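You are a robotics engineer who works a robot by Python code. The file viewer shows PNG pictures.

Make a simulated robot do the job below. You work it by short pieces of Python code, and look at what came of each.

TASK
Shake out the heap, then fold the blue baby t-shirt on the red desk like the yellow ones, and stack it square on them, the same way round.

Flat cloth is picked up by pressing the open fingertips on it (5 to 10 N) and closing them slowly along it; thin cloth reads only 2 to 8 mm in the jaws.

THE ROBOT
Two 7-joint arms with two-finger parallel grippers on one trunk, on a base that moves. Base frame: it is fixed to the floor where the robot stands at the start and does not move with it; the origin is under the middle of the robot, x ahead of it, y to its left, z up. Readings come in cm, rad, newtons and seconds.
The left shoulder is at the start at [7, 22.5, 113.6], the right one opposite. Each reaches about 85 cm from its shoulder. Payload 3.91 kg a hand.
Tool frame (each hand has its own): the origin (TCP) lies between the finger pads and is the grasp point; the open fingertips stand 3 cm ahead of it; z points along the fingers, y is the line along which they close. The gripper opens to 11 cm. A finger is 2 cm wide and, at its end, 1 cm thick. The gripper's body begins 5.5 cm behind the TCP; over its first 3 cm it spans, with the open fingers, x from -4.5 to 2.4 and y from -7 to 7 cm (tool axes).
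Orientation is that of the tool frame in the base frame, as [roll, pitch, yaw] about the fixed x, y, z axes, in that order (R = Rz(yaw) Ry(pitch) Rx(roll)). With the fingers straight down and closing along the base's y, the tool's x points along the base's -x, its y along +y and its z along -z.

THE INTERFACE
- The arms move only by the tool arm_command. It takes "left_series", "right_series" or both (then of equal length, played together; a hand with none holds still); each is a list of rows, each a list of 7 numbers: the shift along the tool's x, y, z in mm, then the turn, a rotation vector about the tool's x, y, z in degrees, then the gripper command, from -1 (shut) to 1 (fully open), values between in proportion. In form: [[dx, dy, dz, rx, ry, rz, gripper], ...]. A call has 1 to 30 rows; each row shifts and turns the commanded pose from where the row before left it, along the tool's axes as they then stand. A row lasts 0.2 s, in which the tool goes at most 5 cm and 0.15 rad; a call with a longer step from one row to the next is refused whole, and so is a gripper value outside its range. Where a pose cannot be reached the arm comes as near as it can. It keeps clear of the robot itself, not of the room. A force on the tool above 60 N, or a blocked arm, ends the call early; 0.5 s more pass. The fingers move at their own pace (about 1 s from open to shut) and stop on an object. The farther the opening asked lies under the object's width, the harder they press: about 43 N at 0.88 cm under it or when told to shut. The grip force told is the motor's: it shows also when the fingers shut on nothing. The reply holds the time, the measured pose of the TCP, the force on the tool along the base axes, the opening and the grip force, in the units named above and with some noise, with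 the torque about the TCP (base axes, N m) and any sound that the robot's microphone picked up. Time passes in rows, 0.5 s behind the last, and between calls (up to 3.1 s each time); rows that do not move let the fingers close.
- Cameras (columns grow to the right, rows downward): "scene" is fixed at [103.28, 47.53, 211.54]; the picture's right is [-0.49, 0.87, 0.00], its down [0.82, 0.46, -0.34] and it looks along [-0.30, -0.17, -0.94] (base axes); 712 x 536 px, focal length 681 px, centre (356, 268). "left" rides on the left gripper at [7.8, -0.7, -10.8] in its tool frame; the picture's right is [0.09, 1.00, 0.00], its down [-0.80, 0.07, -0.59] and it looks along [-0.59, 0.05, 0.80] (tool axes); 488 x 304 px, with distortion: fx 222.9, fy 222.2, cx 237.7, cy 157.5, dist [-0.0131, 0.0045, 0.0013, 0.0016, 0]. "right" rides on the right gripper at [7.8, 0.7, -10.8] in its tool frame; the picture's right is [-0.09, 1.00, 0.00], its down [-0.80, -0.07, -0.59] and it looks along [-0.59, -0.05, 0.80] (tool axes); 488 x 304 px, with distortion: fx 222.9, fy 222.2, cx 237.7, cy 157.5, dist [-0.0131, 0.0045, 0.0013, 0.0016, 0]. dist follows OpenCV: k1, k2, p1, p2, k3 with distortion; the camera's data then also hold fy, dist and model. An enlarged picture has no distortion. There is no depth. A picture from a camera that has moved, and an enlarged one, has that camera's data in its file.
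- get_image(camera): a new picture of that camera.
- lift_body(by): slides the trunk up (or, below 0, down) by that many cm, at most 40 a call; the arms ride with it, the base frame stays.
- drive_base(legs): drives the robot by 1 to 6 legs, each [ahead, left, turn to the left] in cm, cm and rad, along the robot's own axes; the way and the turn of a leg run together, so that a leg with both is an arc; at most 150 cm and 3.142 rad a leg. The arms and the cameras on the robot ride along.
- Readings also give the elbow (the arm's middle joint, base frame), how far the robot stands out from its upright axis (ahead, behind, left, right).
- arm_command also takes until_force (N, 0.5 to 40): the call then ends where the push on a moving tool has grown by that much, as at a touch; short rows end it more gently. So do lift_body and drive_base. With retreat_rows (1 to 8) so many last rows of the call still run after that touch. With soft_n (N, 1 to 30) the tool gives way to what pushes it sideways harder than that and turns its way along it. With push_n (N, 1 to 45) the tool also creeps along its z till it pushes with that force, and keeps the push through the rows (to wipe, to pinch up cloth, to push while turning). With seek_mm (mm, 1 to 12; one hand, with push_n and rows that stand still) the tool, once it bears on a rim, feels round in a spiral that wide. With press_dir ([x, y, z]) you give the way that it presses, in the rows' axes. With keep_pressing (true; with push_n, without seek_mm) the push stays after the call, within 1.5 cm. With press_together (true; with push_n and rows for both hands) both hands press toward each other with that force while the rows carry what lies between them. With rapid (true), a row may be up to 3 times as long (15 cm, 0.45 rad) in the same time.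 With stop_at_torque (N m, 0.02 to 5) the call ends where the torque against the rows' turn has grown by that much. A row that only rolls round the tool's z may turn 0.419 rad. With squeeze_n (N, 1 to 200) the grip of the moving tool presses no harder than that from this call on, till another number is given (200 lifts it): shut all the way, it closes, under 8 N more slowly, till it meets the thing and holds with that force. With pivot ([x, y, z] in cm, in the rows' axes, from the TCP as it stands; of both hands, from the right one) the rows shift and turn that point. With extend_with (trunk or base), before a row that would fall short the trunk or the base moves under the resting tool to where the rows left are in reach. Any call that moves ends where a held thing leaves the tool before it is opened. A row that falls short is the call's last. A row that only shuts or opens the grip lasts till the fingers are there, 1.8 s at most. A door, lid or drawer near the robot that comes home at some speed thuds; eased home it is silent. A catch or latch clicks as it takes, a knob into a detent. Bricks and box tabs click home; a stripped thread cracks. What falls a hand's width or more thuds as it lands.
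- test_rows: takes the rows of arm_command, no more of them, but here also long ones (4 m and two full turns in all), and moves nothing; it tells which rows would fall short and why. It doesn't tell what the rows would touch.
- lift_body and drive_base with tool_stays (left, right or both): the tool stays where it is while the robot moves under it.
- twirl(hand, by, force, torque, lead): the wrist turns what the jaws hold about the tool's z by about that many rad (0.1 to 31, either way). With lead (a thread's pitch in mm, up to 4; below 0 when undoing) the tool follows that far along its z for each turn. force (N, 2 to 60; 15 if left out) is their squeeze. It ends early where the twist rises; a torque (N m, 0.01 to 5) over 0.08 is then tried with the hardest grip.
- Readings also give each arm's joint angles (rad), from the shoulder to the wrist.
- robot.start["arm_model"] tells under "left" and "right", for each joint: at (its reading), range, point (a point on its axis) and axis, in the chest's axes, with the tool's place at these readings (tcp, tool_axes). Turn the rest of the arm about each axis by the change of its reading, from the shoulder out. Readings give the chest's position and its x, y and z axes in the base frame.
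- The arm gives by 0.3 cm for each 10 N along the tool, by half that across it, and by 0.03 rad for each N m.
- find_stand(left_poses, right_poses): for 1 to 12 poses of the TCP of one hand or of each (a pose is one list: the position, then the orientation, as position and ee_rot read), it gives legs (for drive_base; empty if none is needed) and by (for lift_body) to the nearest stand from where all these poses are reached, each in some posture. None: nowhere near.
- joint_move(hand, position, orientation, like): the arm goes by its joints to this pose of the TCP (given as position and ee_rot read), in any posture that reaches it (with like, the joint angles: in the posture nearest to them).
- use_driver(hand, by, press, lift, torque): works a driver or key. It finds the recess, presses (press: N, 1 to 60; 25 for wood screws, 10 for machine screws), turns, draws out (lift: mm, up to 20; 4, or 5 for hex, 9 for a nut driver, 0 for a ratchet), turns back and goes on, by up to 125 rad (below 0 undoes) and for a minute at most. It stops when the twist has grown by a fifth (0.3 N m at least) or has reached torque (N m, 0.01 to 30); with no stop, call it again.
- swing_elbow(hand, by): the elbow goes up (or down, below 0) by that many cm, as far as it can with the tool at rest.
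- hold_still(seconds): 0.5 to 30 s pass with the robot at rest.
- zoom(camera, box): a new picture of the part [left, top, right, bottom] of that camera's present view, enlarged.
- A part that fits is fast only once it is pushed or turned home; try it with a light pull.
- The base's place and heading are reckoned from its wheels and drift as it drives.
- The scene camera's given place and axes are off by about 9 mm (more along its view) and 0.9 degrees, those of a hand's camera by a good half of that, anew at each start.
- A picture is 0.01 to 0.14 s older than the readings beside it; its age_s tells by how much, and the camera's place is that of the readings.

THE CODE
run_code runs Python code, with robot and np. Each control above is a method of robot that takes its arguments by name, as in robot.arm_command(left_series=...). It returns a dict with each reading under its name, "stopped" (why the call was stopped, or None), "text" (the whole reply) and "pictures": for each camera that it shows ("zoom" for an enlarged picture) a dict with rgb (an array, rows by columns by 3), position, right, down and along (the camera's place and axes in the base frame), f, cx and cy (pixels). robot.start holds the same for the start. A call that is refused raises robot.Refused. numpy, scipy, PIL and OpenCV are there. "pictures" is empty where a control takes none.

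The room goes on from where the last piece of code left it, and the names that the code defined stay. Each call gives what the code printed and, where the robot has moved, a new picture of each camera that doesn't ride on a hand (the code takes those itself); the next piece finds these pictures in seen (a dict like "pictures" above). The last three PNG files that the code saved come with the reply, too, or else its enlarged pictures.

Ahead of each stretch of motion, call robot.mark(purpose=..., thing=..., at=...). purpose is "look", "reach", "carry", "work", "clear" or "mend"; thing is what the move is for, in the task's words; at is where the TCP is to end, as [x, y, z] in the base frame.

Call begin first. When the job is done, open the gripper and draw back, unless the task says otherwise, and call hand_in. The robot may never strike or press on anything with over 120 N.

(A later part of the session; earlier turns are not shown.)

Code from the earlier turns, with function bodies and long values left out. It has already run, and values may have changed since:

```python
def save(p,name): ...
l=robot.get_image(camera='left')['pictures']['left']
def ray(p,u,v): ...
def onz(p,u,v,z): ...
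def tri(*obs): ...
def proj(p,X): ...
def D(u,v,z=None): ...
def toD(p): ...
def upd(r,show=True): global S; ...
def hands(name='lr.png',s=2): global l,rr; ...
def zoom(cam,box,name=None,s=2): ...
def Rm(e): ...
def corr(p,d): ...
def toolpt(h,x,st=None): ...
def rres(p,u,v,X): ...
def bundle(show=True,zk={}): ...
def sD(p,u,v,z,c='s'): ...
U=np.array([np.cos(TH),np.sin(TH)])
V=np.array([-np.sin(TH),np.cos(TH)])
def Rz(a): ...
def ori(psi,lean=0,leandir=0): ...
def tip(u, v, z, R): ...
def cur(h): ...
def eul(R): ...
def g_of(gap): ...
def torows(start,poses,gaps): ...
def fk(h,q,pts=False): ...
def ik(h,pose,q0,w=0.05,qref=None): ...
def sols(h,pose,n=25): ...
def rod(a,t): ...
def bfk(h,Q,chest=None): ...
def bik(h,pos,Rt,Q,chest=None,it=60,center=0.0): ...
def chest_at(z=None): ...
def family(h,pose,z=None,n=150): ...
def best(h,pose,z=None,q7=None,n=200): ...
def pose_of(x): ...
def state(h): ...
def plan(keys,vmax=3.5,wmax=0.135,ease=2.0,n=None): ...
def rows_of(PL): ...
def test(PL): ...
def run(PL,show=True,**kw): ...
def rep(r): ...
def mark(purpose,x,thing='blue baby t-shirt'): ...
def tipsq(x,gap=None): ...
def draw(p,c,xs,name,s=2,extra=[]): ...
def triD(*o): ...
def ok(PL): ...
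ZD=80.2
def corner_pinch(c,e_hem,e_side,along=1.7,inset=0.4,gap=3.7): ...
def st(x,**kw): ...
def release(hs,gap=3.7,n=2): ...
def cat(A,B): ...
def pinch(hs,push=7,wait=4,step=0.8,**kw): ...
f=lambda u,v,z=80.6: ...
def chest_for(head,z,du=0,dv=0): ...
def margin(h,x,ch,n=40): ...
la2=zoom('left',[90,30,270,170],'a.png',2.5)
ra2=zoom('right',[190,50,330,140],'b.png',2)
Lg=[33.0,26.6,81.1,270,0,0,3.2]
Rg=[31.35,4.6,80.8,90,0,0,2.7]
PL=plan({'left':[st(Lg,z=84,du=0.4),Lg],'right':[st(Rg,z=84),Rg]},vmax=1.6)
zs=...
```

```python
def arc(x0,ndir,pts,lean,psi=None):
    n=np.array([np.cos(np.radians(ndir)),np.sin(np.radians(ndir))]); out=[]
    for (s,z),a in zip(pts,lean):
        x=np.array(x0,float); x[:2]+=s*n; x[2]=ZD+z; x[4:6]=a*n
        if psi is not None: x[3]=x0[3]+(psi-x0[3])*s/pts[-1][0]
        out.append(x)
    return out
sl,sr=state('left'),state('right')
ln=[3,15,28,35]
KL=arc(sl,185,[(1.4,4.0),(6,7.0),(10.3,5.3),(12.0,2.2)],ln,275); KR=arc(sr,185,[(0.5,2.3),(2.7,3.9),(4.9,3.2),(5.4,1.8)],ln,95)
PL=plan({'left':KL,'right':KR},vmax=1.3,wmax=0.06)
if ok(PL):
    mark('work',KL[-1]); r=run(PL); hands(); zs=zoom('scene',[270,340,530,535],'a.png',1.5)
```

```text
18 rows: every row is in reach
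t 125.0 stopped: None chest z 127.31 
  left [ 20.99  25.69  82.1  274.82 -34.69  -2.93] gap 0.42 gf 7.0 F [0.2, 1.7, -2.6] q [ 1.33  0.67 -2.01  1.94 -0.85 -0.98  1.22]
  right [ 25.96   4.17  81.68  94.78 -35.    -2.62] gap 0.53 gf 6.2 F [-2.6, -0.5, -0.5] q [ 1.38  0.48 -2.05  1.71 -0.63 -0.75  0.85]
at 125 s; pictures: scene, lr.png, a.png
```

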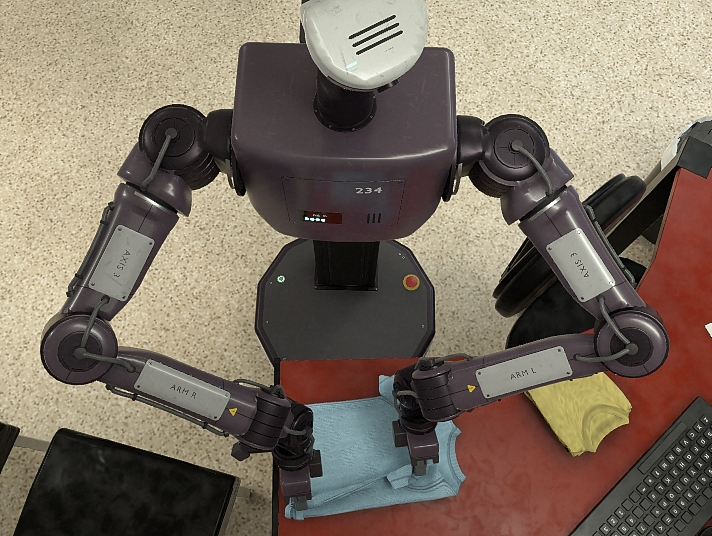

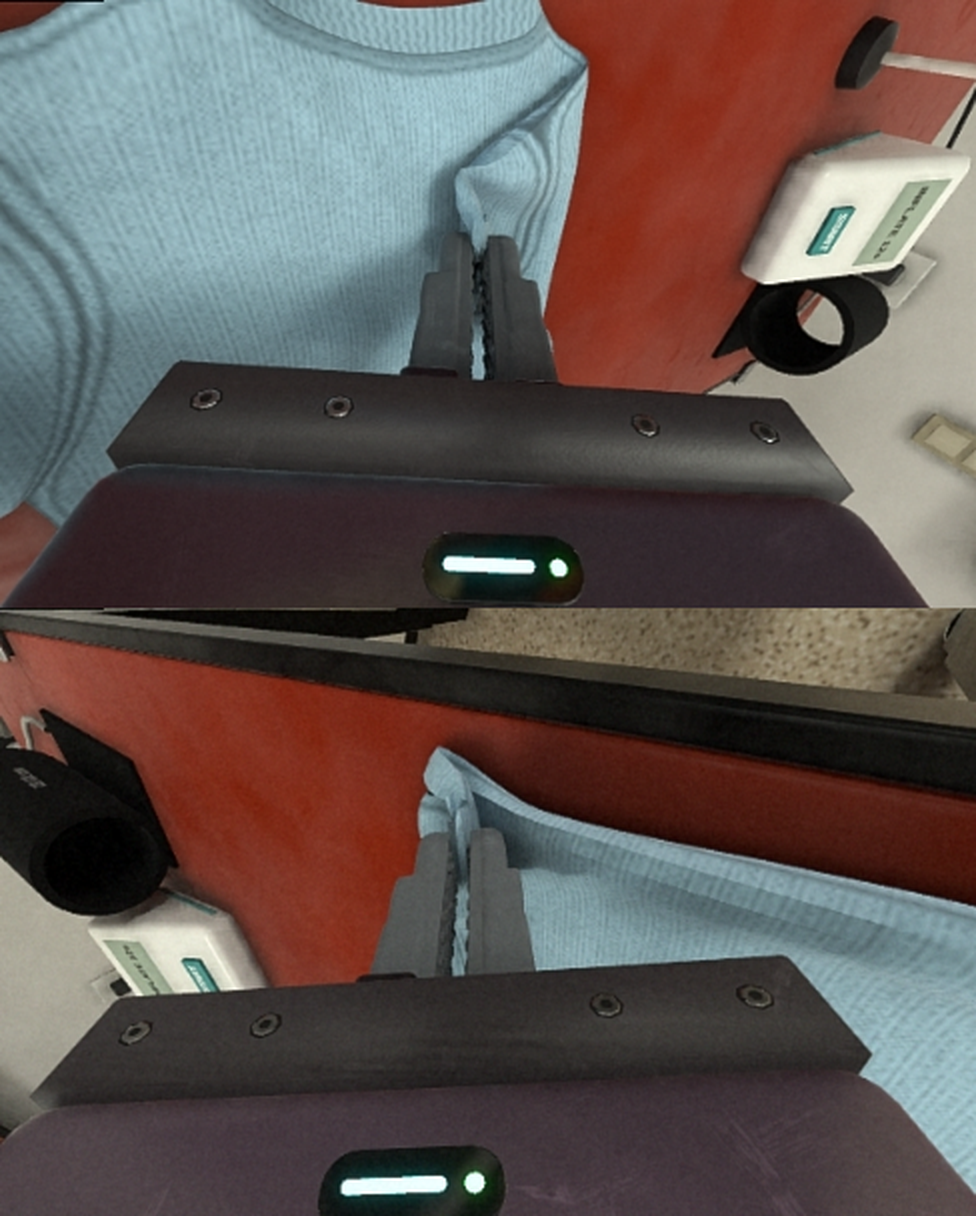

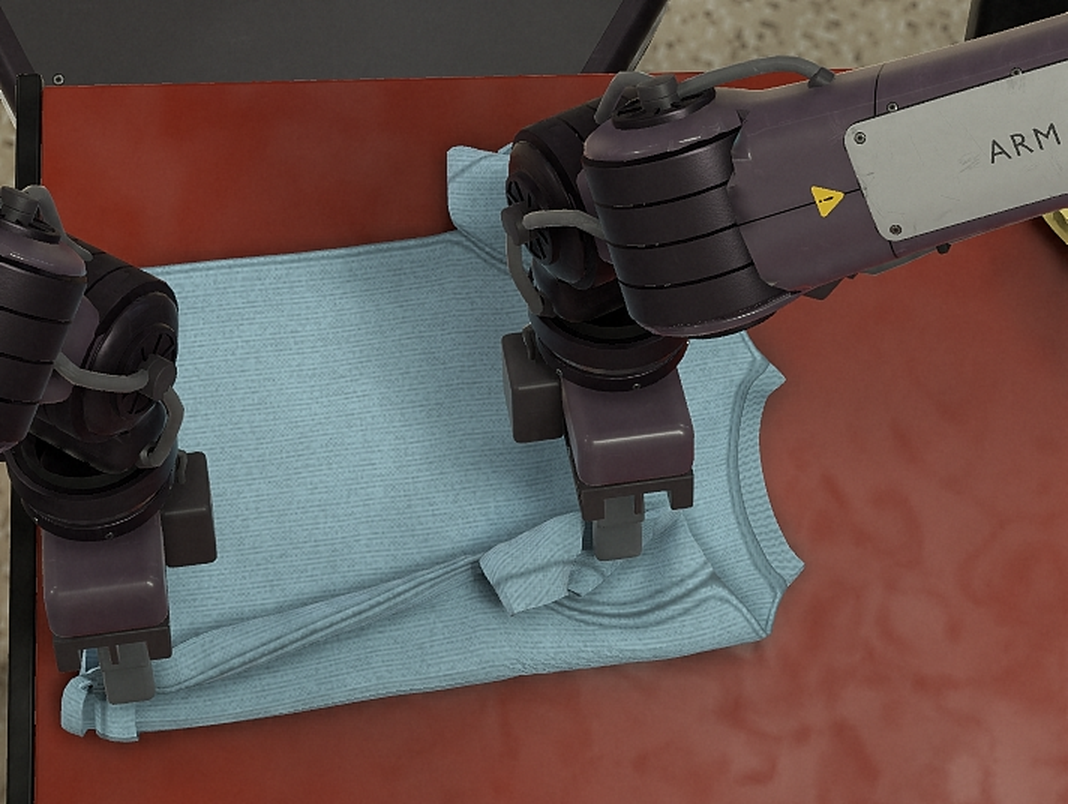

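```python
f=lambda u,v,z=80.8: sD(zs,u/1.5,v/1.5,z)
for n,(u,v) in dict(f0=(75,735),f1=(145,733),f2=(300,712),f3=(500,682),f4=(680,657),f5=(768,637),nk1=(786,380),nk2=(804,567),pit=(457,231),side=(160,266),fpit=(478,557)).items(): print(n,f(u,v))
a=zoom('scene',[278,465,378,535],'a.png',1.5); b=zoom('scene',[372,440,472,515],'b.png',1.5); c=zoom('right',[180,55,330,150],'c.png',2)
```

```text
f0 [28.24  1.62 80.8 ]
f1 [28.3   4.69 80.8 ]
f2 [27.73 11.5  80.8 ]
f3 [26.88 20.37 80.8 ]
f4 [26.2 28.4 80.8]
f5 [25.53 32.37 80.8 ]
nk1 [14.46 34.24 80.8 ]
nk2 [22.64 34.26 80.8 ]
pit [ 7.05 19.6  80.8 ]
side [ 8.06  5.79 80.8 ]
fpit [21.57 19.71 80.8 ]
at 125 s; pictures: a.png, b.png, c.png
```

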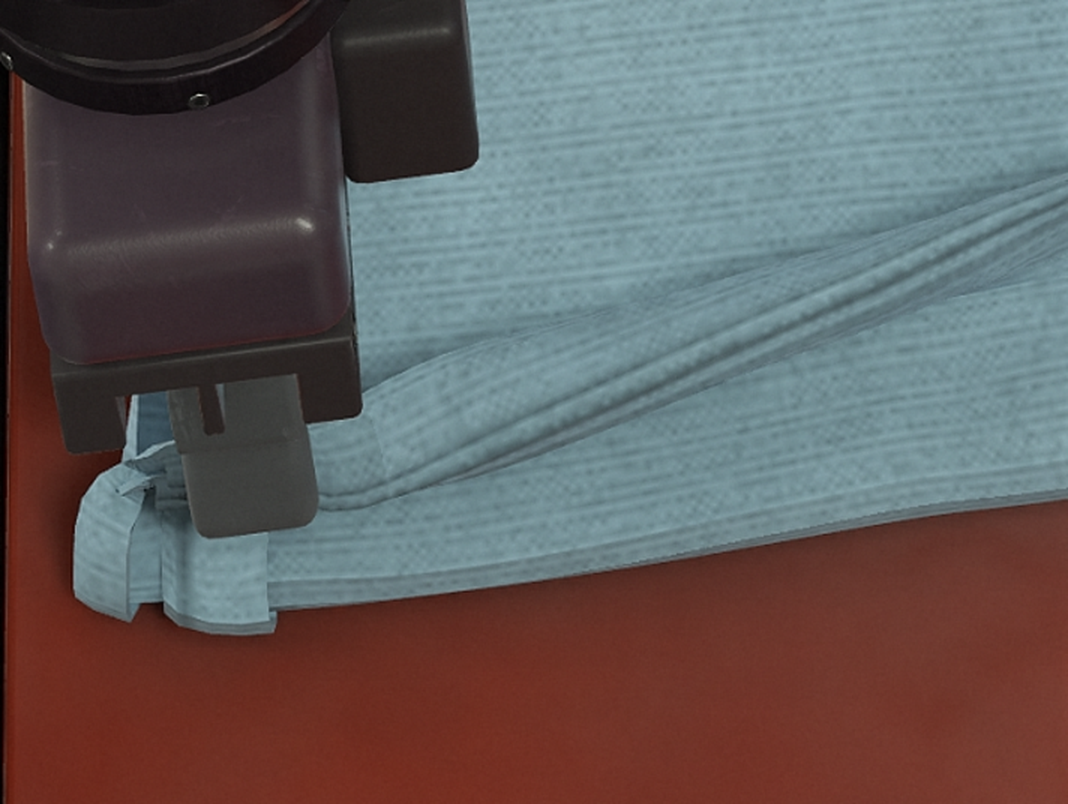

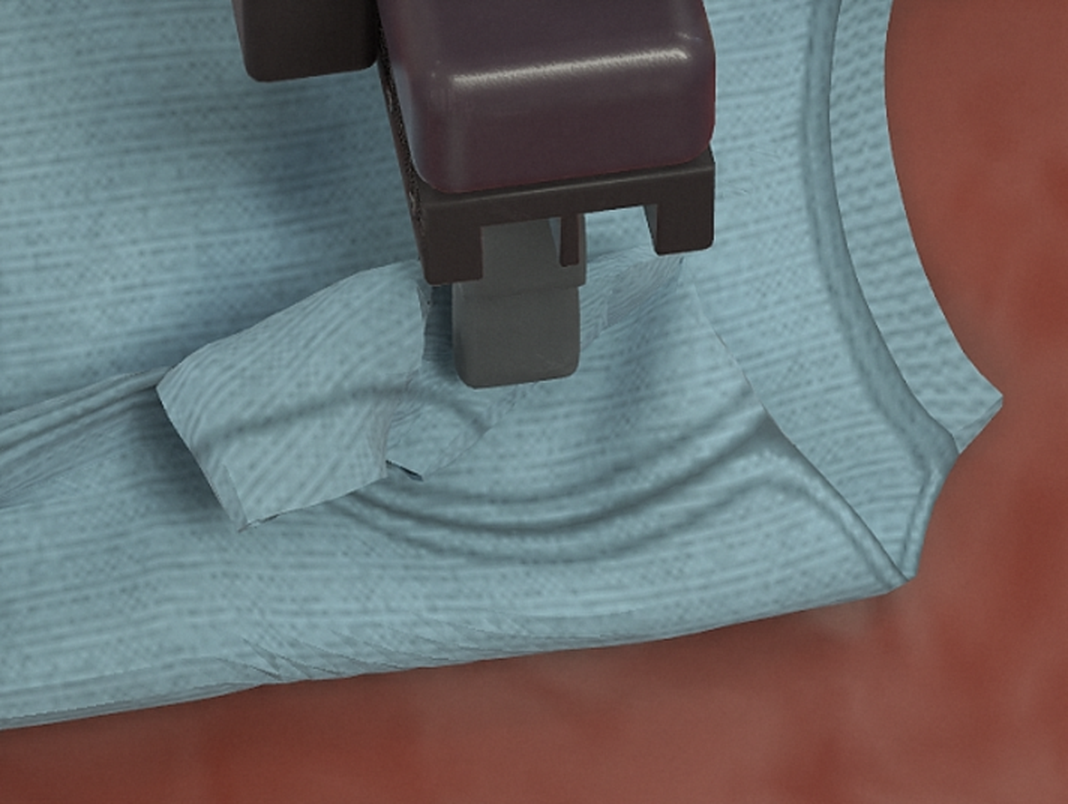

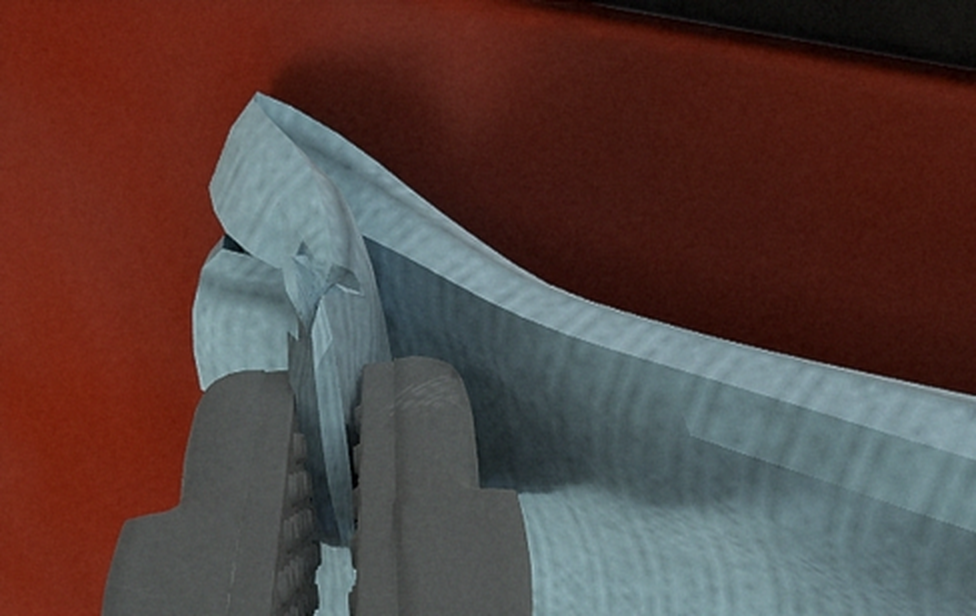

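```python
def back(x,d,**kw):
    x=np.array(x,float); R=pose_of(x)[1]; w=-R[:,2]*d; x[:3]+=[w[:2]@U,w[:2]@V,w[2]]; return st(x,**kw)
sl,sr=state('left'),state('right')
PL={h:np.array([st(x,dz=0.3,gap=2.8),st(x,dz=0.4,du=-0.2,gap=2.8),st(x,dz=0.4,du=-0.5,gap=2.8)]+[back(st(x,dz=0.4,du=-0.8-0.2*i),d,gap=2.8) for i,d in enumerate((0.4,1.2,2.3,3.4,4.2))]) for h,x in (('left',sl),('right',sr))}
if ok(PL):
    mark('clear',PL['left'][-1]); r=run(PL); hands(); zs=zoom('scene',[270,340,530,535],'a.png',1.5); a=zoom('scene',[278,430,418,535],'b.png',1.5)
```

```text
8 rows: every row is in reach
t 127.1 stopped: None chest z 127.25 
  left [ 17.    25.48  85.88 274.82 -34.58  -2.92] gap 2.81 gf 0.1 F [-0.8, 2.0, -1.4] q [ 1.31  0.69 -1.91  2.11 -1.19 -1.03  1.51]
  right [ 22.09   3.94  85.45  94.76 -35.    -2.67] gap 2.83 gf 0.1 F [-2.5, 0.0, 0.2] q [ 1.42  0.56 -1.99  1.92 -0.8  -0.83  0.98]
at 127 s; pictures: scene, lr.png, a.png, b.png
```

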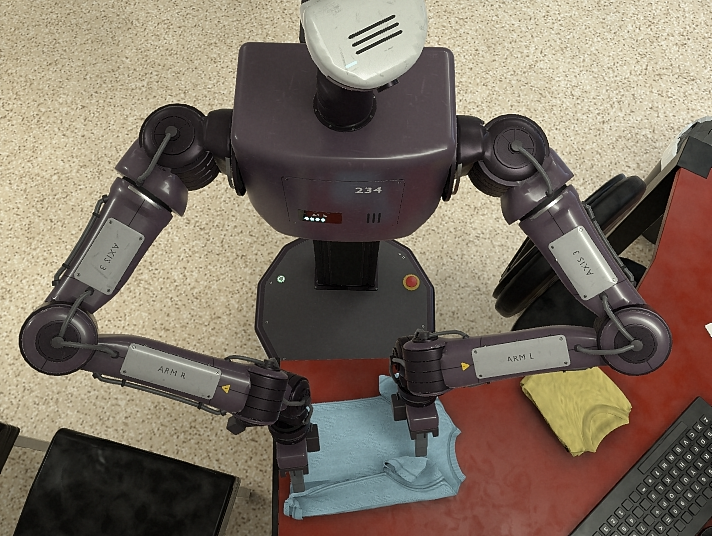

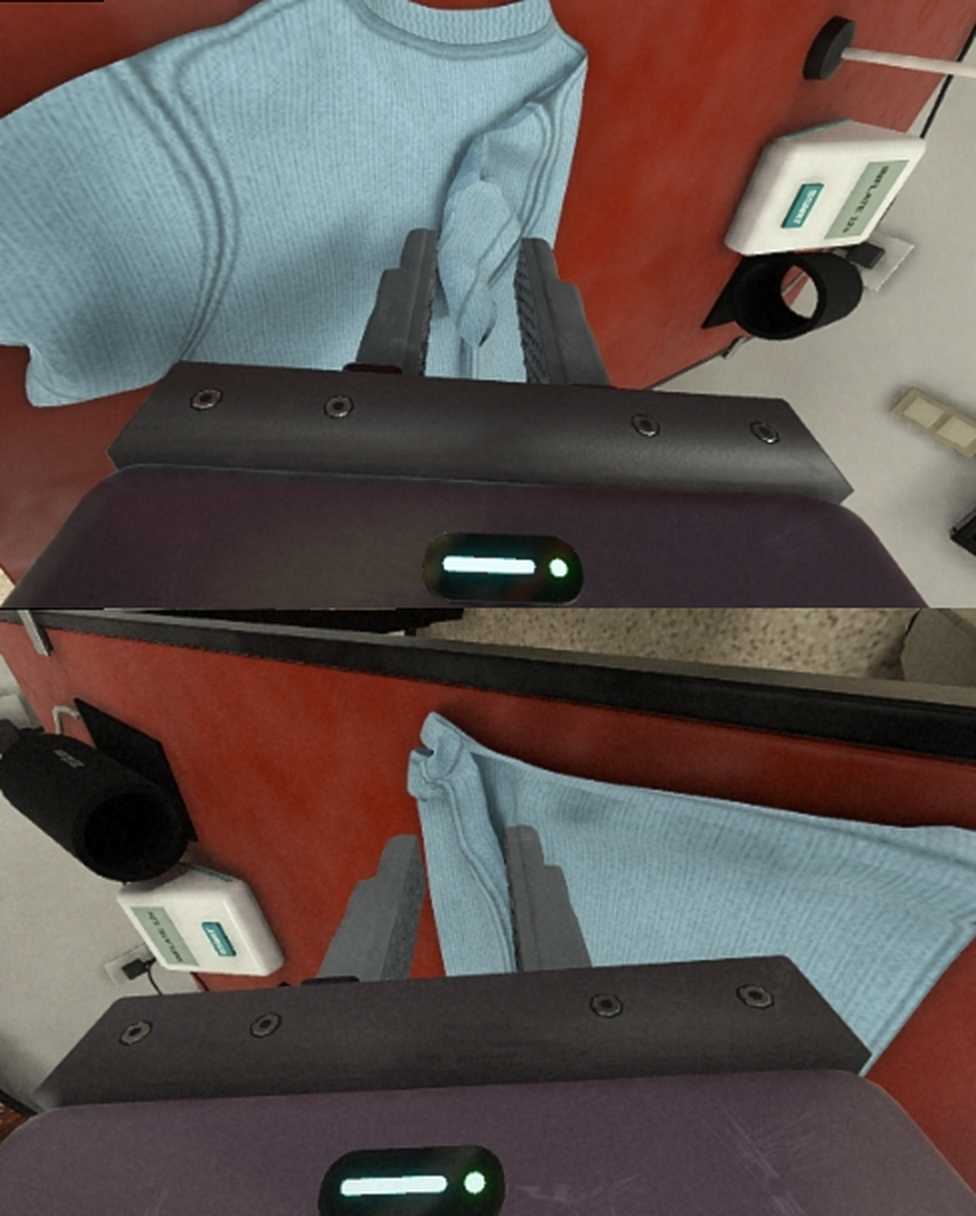

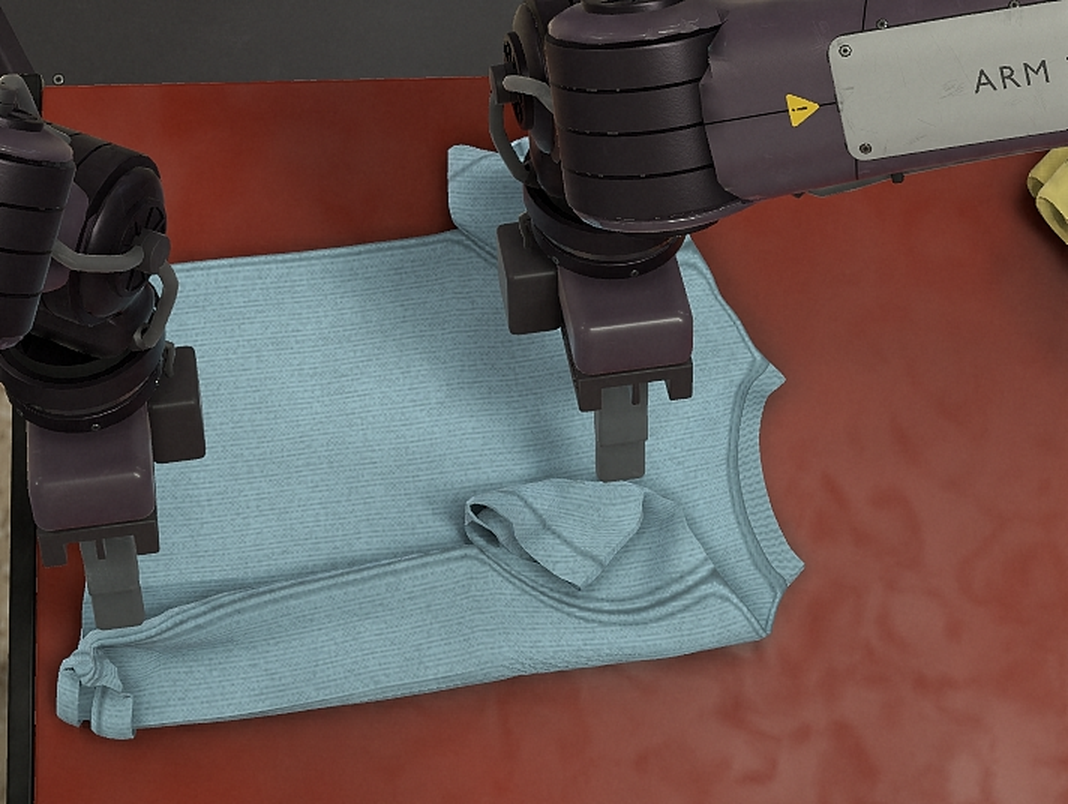

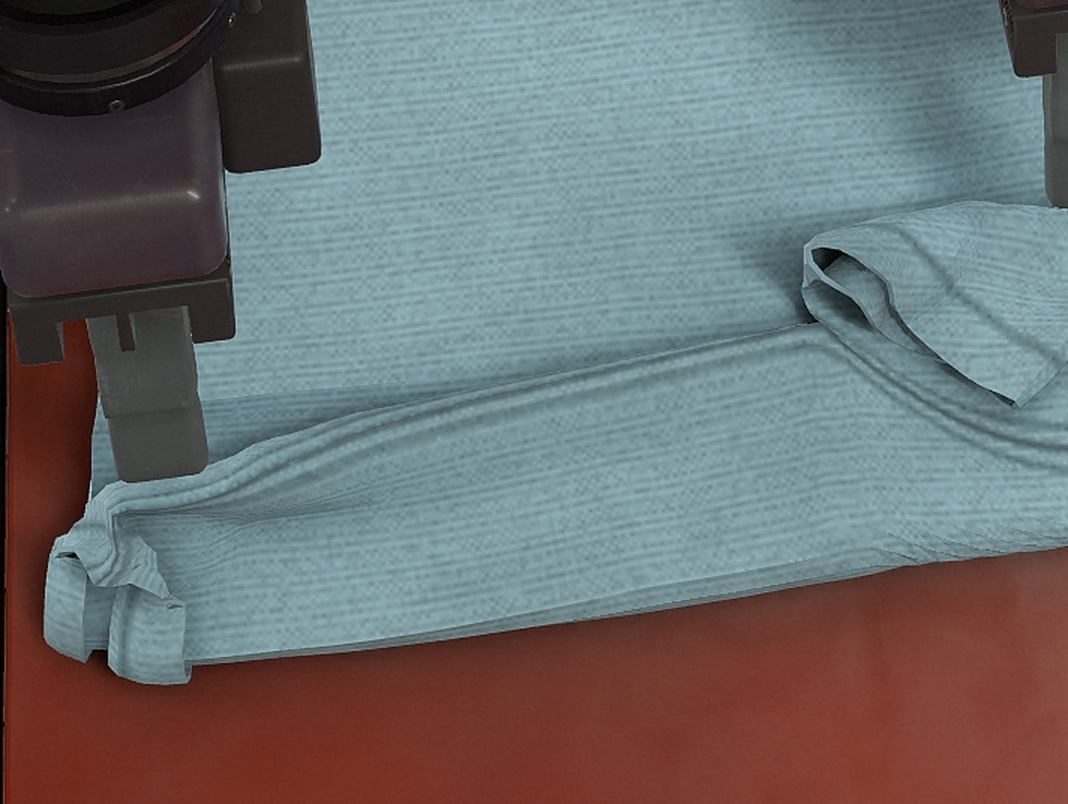

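```python
a=zoom('scene',[372,440,472,515],'a.png',1.5); b=zoom('left',[170,60,320,190],'b.png',2.5); c=zoom('right',[180,40,380,166],'c.png',2.5)
```

```text
at 127 s; pictures: a.png, b.png, c.png
```

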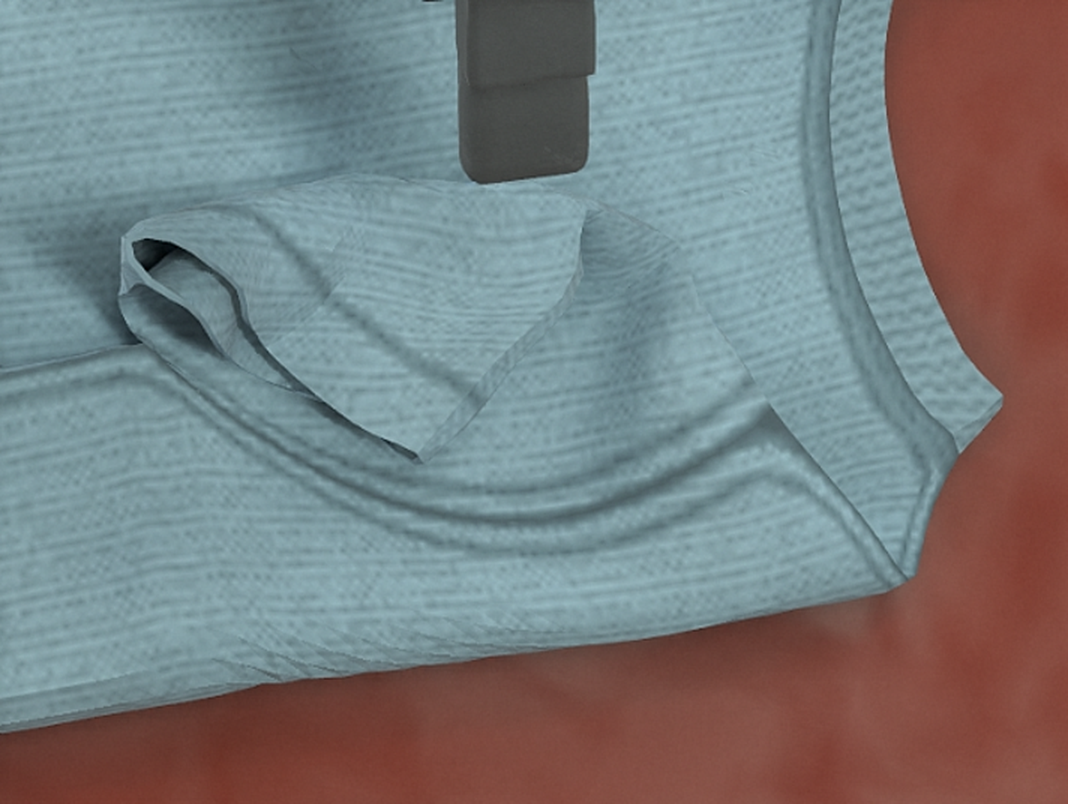

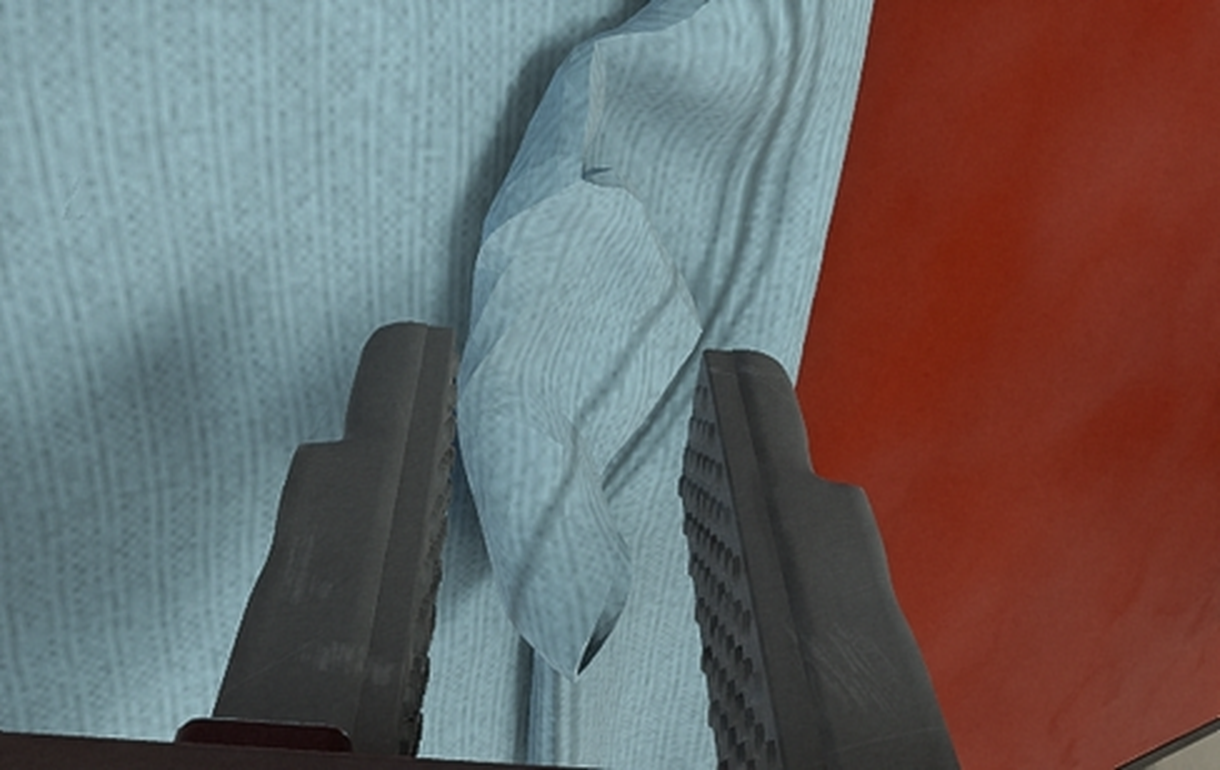

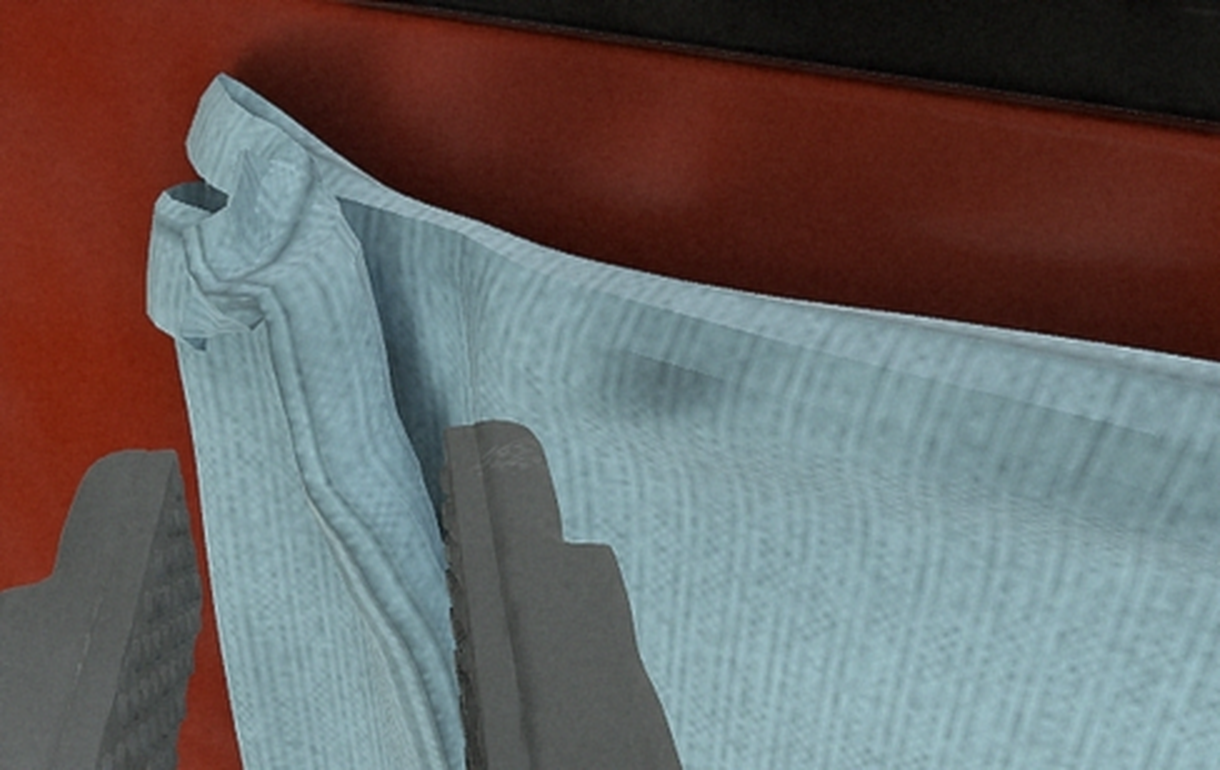

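```python
print('tip',triD(('s',a,420/1.5,460/1.5),('l',b,702/2.5,330/2.5)))
print('low cuff corner',triD(('s',a,122/1.5,240/1.5),('l',b,578/2.5,678/2.5)))
print('kink',triD(('s',a,585/1.5,212/1.5),('l',b,583/2.5,180/2.5)))
print('fold top',triD(('s',a,680/1.5,240/1.5),('l',b,595/2.5,42/2.5)))
print('shoulder corner',triD(('s',a,910/1.5,582/1.5),('l',l,586/2,57/2)),'neck',triD(('s',a,1002/1.5,400/1.5),('l',l,551/2,5/2)))
h_=zoom('scene',[278,475,338,520],'a.png',1.5)
```

```text
tip (array([23.08, 24.03, 81.7 ]), [0.11, 0.11])
low cuff corner (array([19.48, 19.16, 84.2 ]), [0.05, 0.05])
kink (array([19.22, 27.1 , 82.57]), [0.06, 0.06])
fold top (array([19.7 , 28.76, 81.73]), [0.09, 0.09])
shoulder corner (array([25.43, 32.15, 80.88]), [0.26, 0.26]) neck (array([22.54, 33.86, 81.01]), [0.39, 0.39])
at 127 s; pictures: a.png
```

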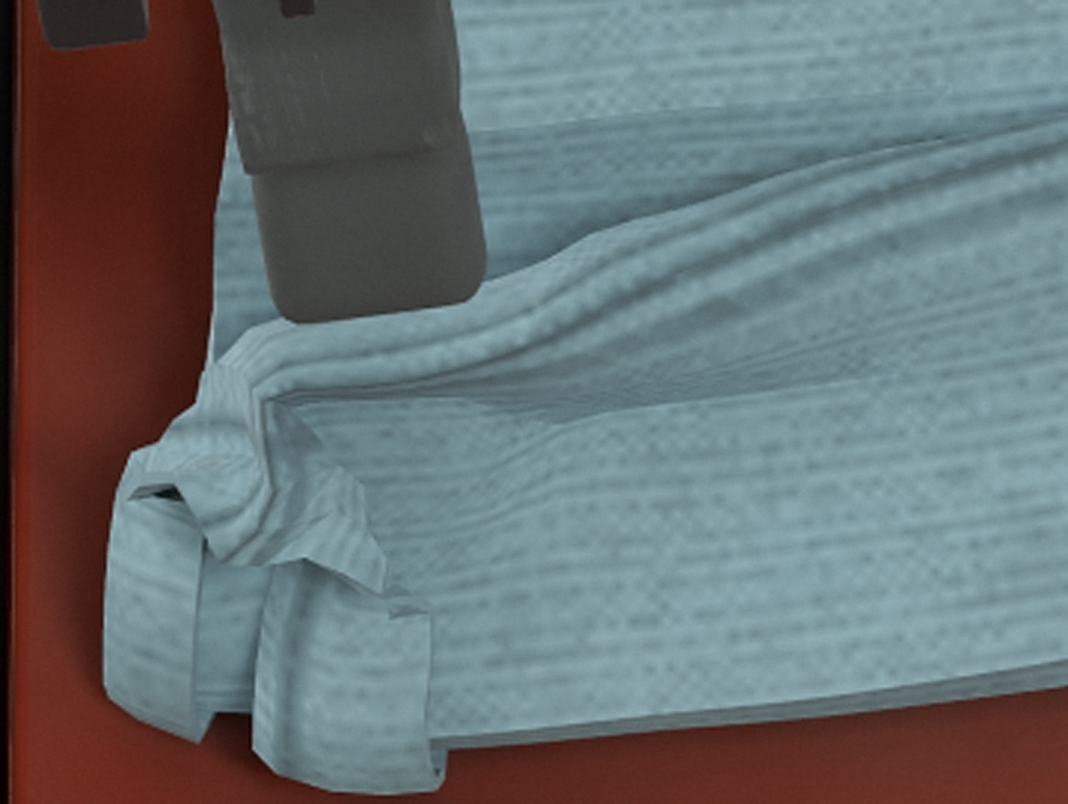

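```python
KL=[[22,24.5,86.2,275,-18,0,0.6],[25.0,23.8,83.5,275,-4,0,0.6],[24.6,23.7,81.35,275,0,0,0.6],[19,23.0,81.3,275,0,0,0.6],[14.5,22.6,81.2,275,0,0,0.6],[11.5,22.8,84.5,275,0,0,0.6]]
KR=[[25,5,85.8,95,-18,0,0.6],[27.3,5.7,83.5,95,-4,0,0.6],[27.0,5.7,81.4,95,0,0,0.6],[24.3,5.5,81.3,95,0,0,0.6],[22,5.3,81.25,95,0,0,0.6],[19.5,5.1,84.5,95,0,0,0.6]]
for x in KL+KR: x[6]=0
PL=plan({'left':KL,'right':KR},vmax=1.4,wmax=0.1)
if ok(PL):
    mark('work',KL[-2]); r=run(PL); hands(); zs=zoom('scene',[270,340,530,535],'a.png',1.5)
```

```text
22 rows: every row is in reach
t 132.2 stopped: None chest z 127.26 
  left [ 11.43  22.79  84.49 274.82  -0.18  -0.3 ] gap 0.0 gf 32.6 F [-0.1, 2.8, -0.6] q [ 1.43  0.59 -1.87  1.94 -1.26 -0.25  1.48]
  right [19.43  5.13 84.53 95.43 -0.02 -0.  ] gap 0.0 gf 33.0 F [-1.6, 0.1, -0.3] q [ 1.41  0.35 -1.78  1.51 -1.29 -0.14  0.99]
at 132 s; pictures: scene, lr.png, a.png
```

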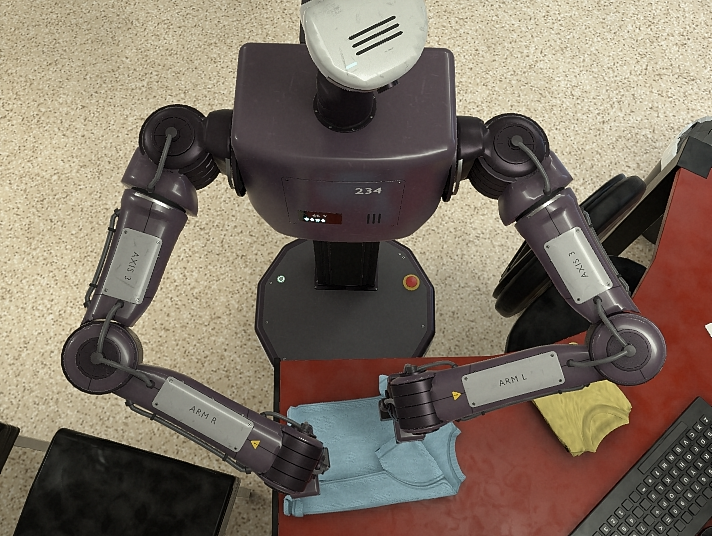

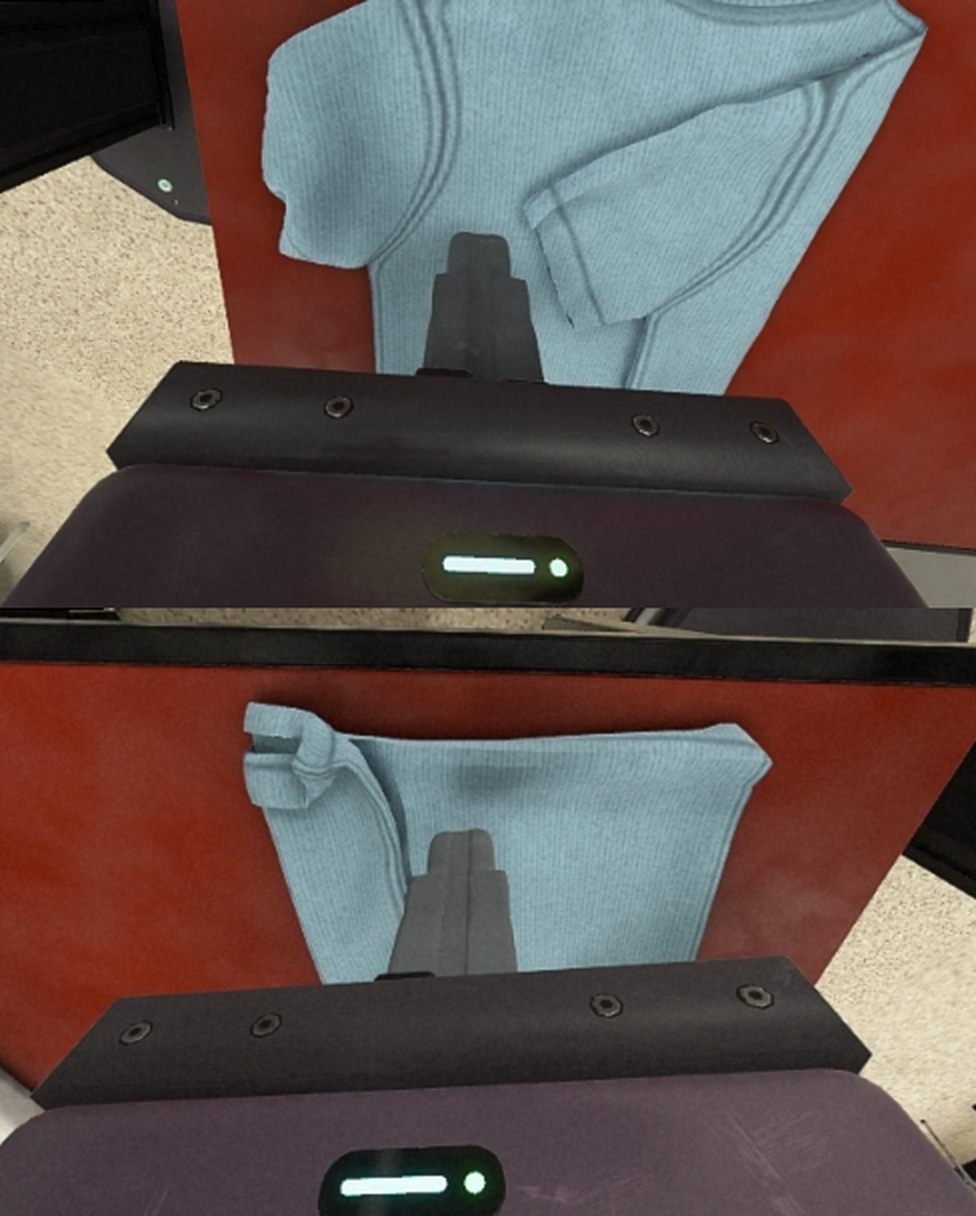

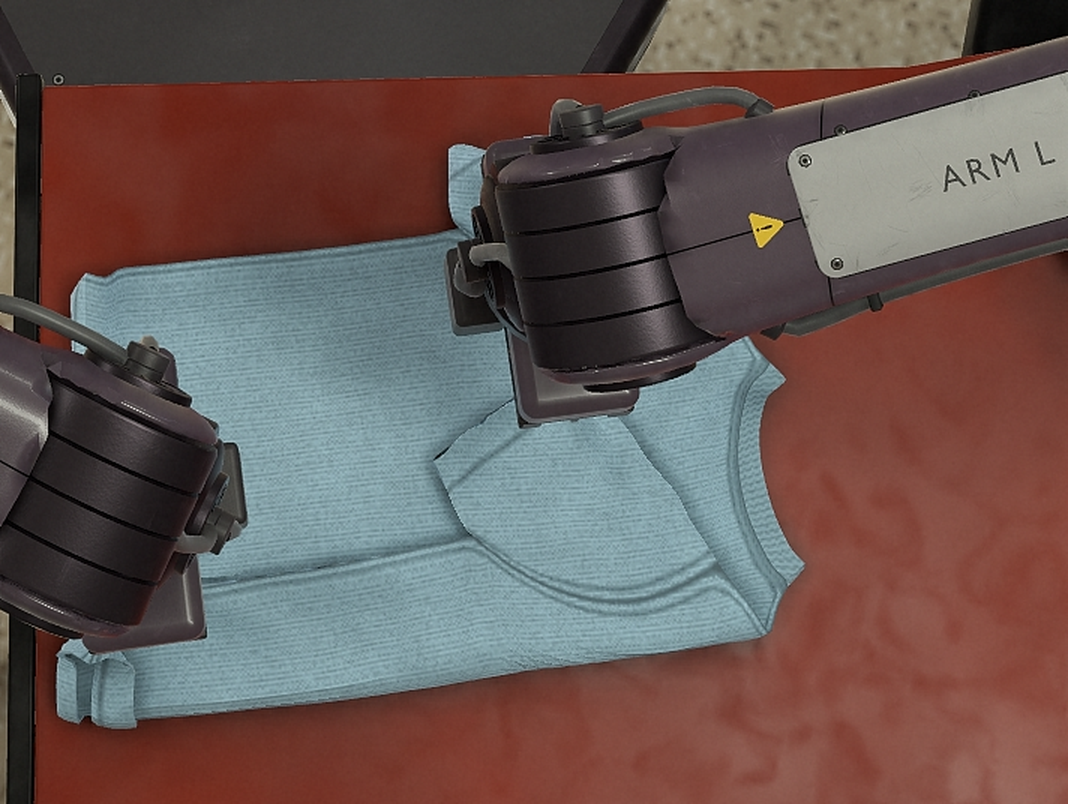

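```python
for n,(u,v) in dict(f1=(145,719),f2=(300,705),f3=(500,677),f4=(680,653),f5=(768,635),nk1=(786,380),nk2=(804,567),pit=(455,231),side=(160,266),hc=(85,274),fpit=(470,535)).items(): print(n,f(u,v))
print('sleeve edge',[sD(l,u/2,v/2,81.4,'l') for u,v in ((270,55),(263,150),(280,250))],'tip',sD(l,524/2,205/2,81,'l'))
print('side',[sD(rr,u/2,(v-608)/2,80.6,'r') for u,v in ((752,790),(735,840),(700,950))])
Lg=[4.3,25.7,81.2,275,0,0,3.2]; Rg=[9.4,5.8,80.8,95,0,0,2.4]
draw(l,'l',[st(Lg,z=80.8)],'a.png',2); draw(rr,'r',[st(Rg,z=80.5)],'b.png',2)
```

```text
f1 [27.72  4.7  80.8 ]
f2 [27.44 11.52 80.8 ]
f3 [26.68 20.38 80.8 ]
f4 [26.03 28.41 80.8 ]
f5 [25.45 32.38 80.8 ]
nk1 [14.46 34.24 80.8 ]
nk2 [22.64 34.26 80.8 ]
pit [ 7.05 19.5  80.8 ]
side [ 8.06  5.79 80.8 ]
hc [ 8.28  2.32 80.8 ]
fpit [20.61 19.41 80.8 ]
sleeve edge [array([ 3.53, 27.55, 81.4 ]), array([ 3.  , 24.28, 81.4 ]), array([ 3.3 , 20.03, 81.4 ])] tip [13.27 23.68 81.  ]
side [array([ 7.94,  4.08, 80.6 ]), array([ 7.87,  6.3 , 80.6 ]), array([ 7.53, 12.49, 80.6 ])]
at 132 s; pictures: a.png, b.png
```

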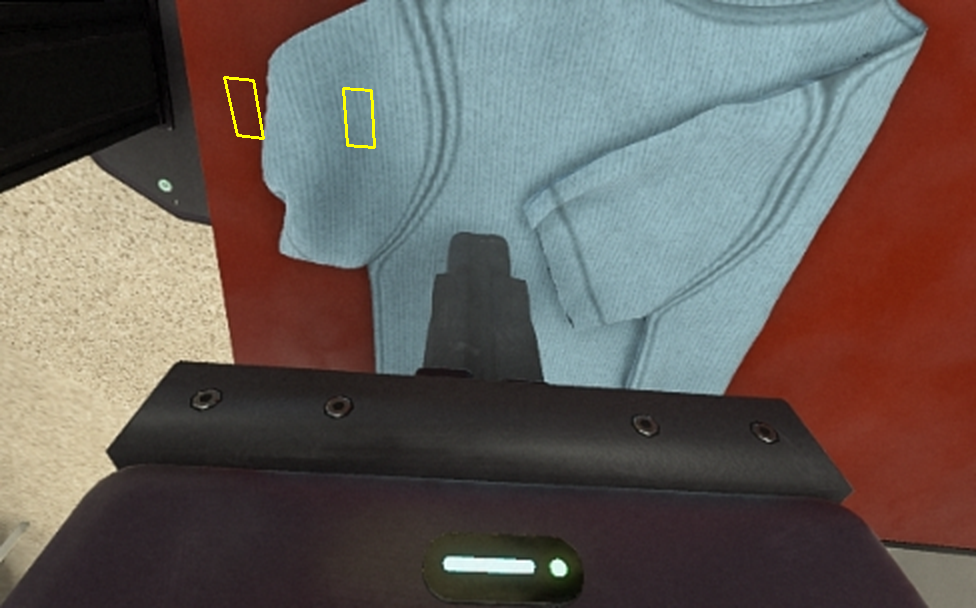

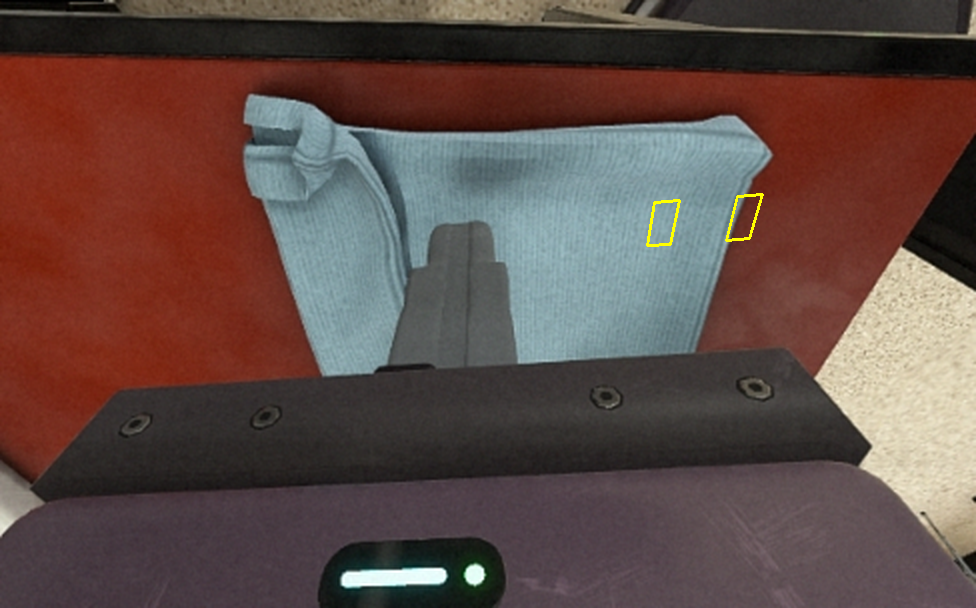

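```python
Lg=[4.2,25.7,81.1,275,0,0,3.2]; Rg=[9.35,5.9,80.8,95,0,0,2.4]
PL=plan({'left':[st(Lg,z=85,du=1.5,dv=-0.5),Lg],'right':[st(Rg,z=84.3,du=1.5),Rg]},vmax=1.6)
if ok(PL):
    mark('reach',Lg); r=run(PL); r=pinch(['left','right'],step=0.7); hands(); zs=zoom('scene',[270,340,530,535],'a.png',1.5)
```

```text
11 rows: every row is in reach
t 134.6 stopped: None chest z 127.15 
  left [  4.18  25.71  81.13 275.22   0.03  -0.11] gap 3.3 gf 0.0 F [0.8, 0.6, -1.6] q [ 1.32  0.71 -1.95  2.11 -1.19 -0.44  1.51]
  right [ 9.38  5.96 80.86 94.57 -0.09 -0.01] gap 2.5 gf 0.1 F [-0.3, -0.4, 1.0] q [ 1.36  0.4  -1.91  1.81 -1.2  -0.29  1.24]
t 148.0 stopped: None chest z 127.15 
  left [  4.31  25.59  80.23 275.11  -0.23   0.21] gap 0.5 gf 11.3 F [1.0, 1.1, 6.7] q [ 1.3   0.71 -1.96  2.09 -1.16 -0.46  1.48]
  right [ 9.41  5.96 80.24 94.97 -0.01 -0.23] gap 0.42 gf 8.2 F [-1.2, -2.0, 6.9] q [ 1.34  0.4  -1.91  1.79 -1.19 -0.29  1.21]
at 148 s; pictures: scene, lr.png, a.png
```

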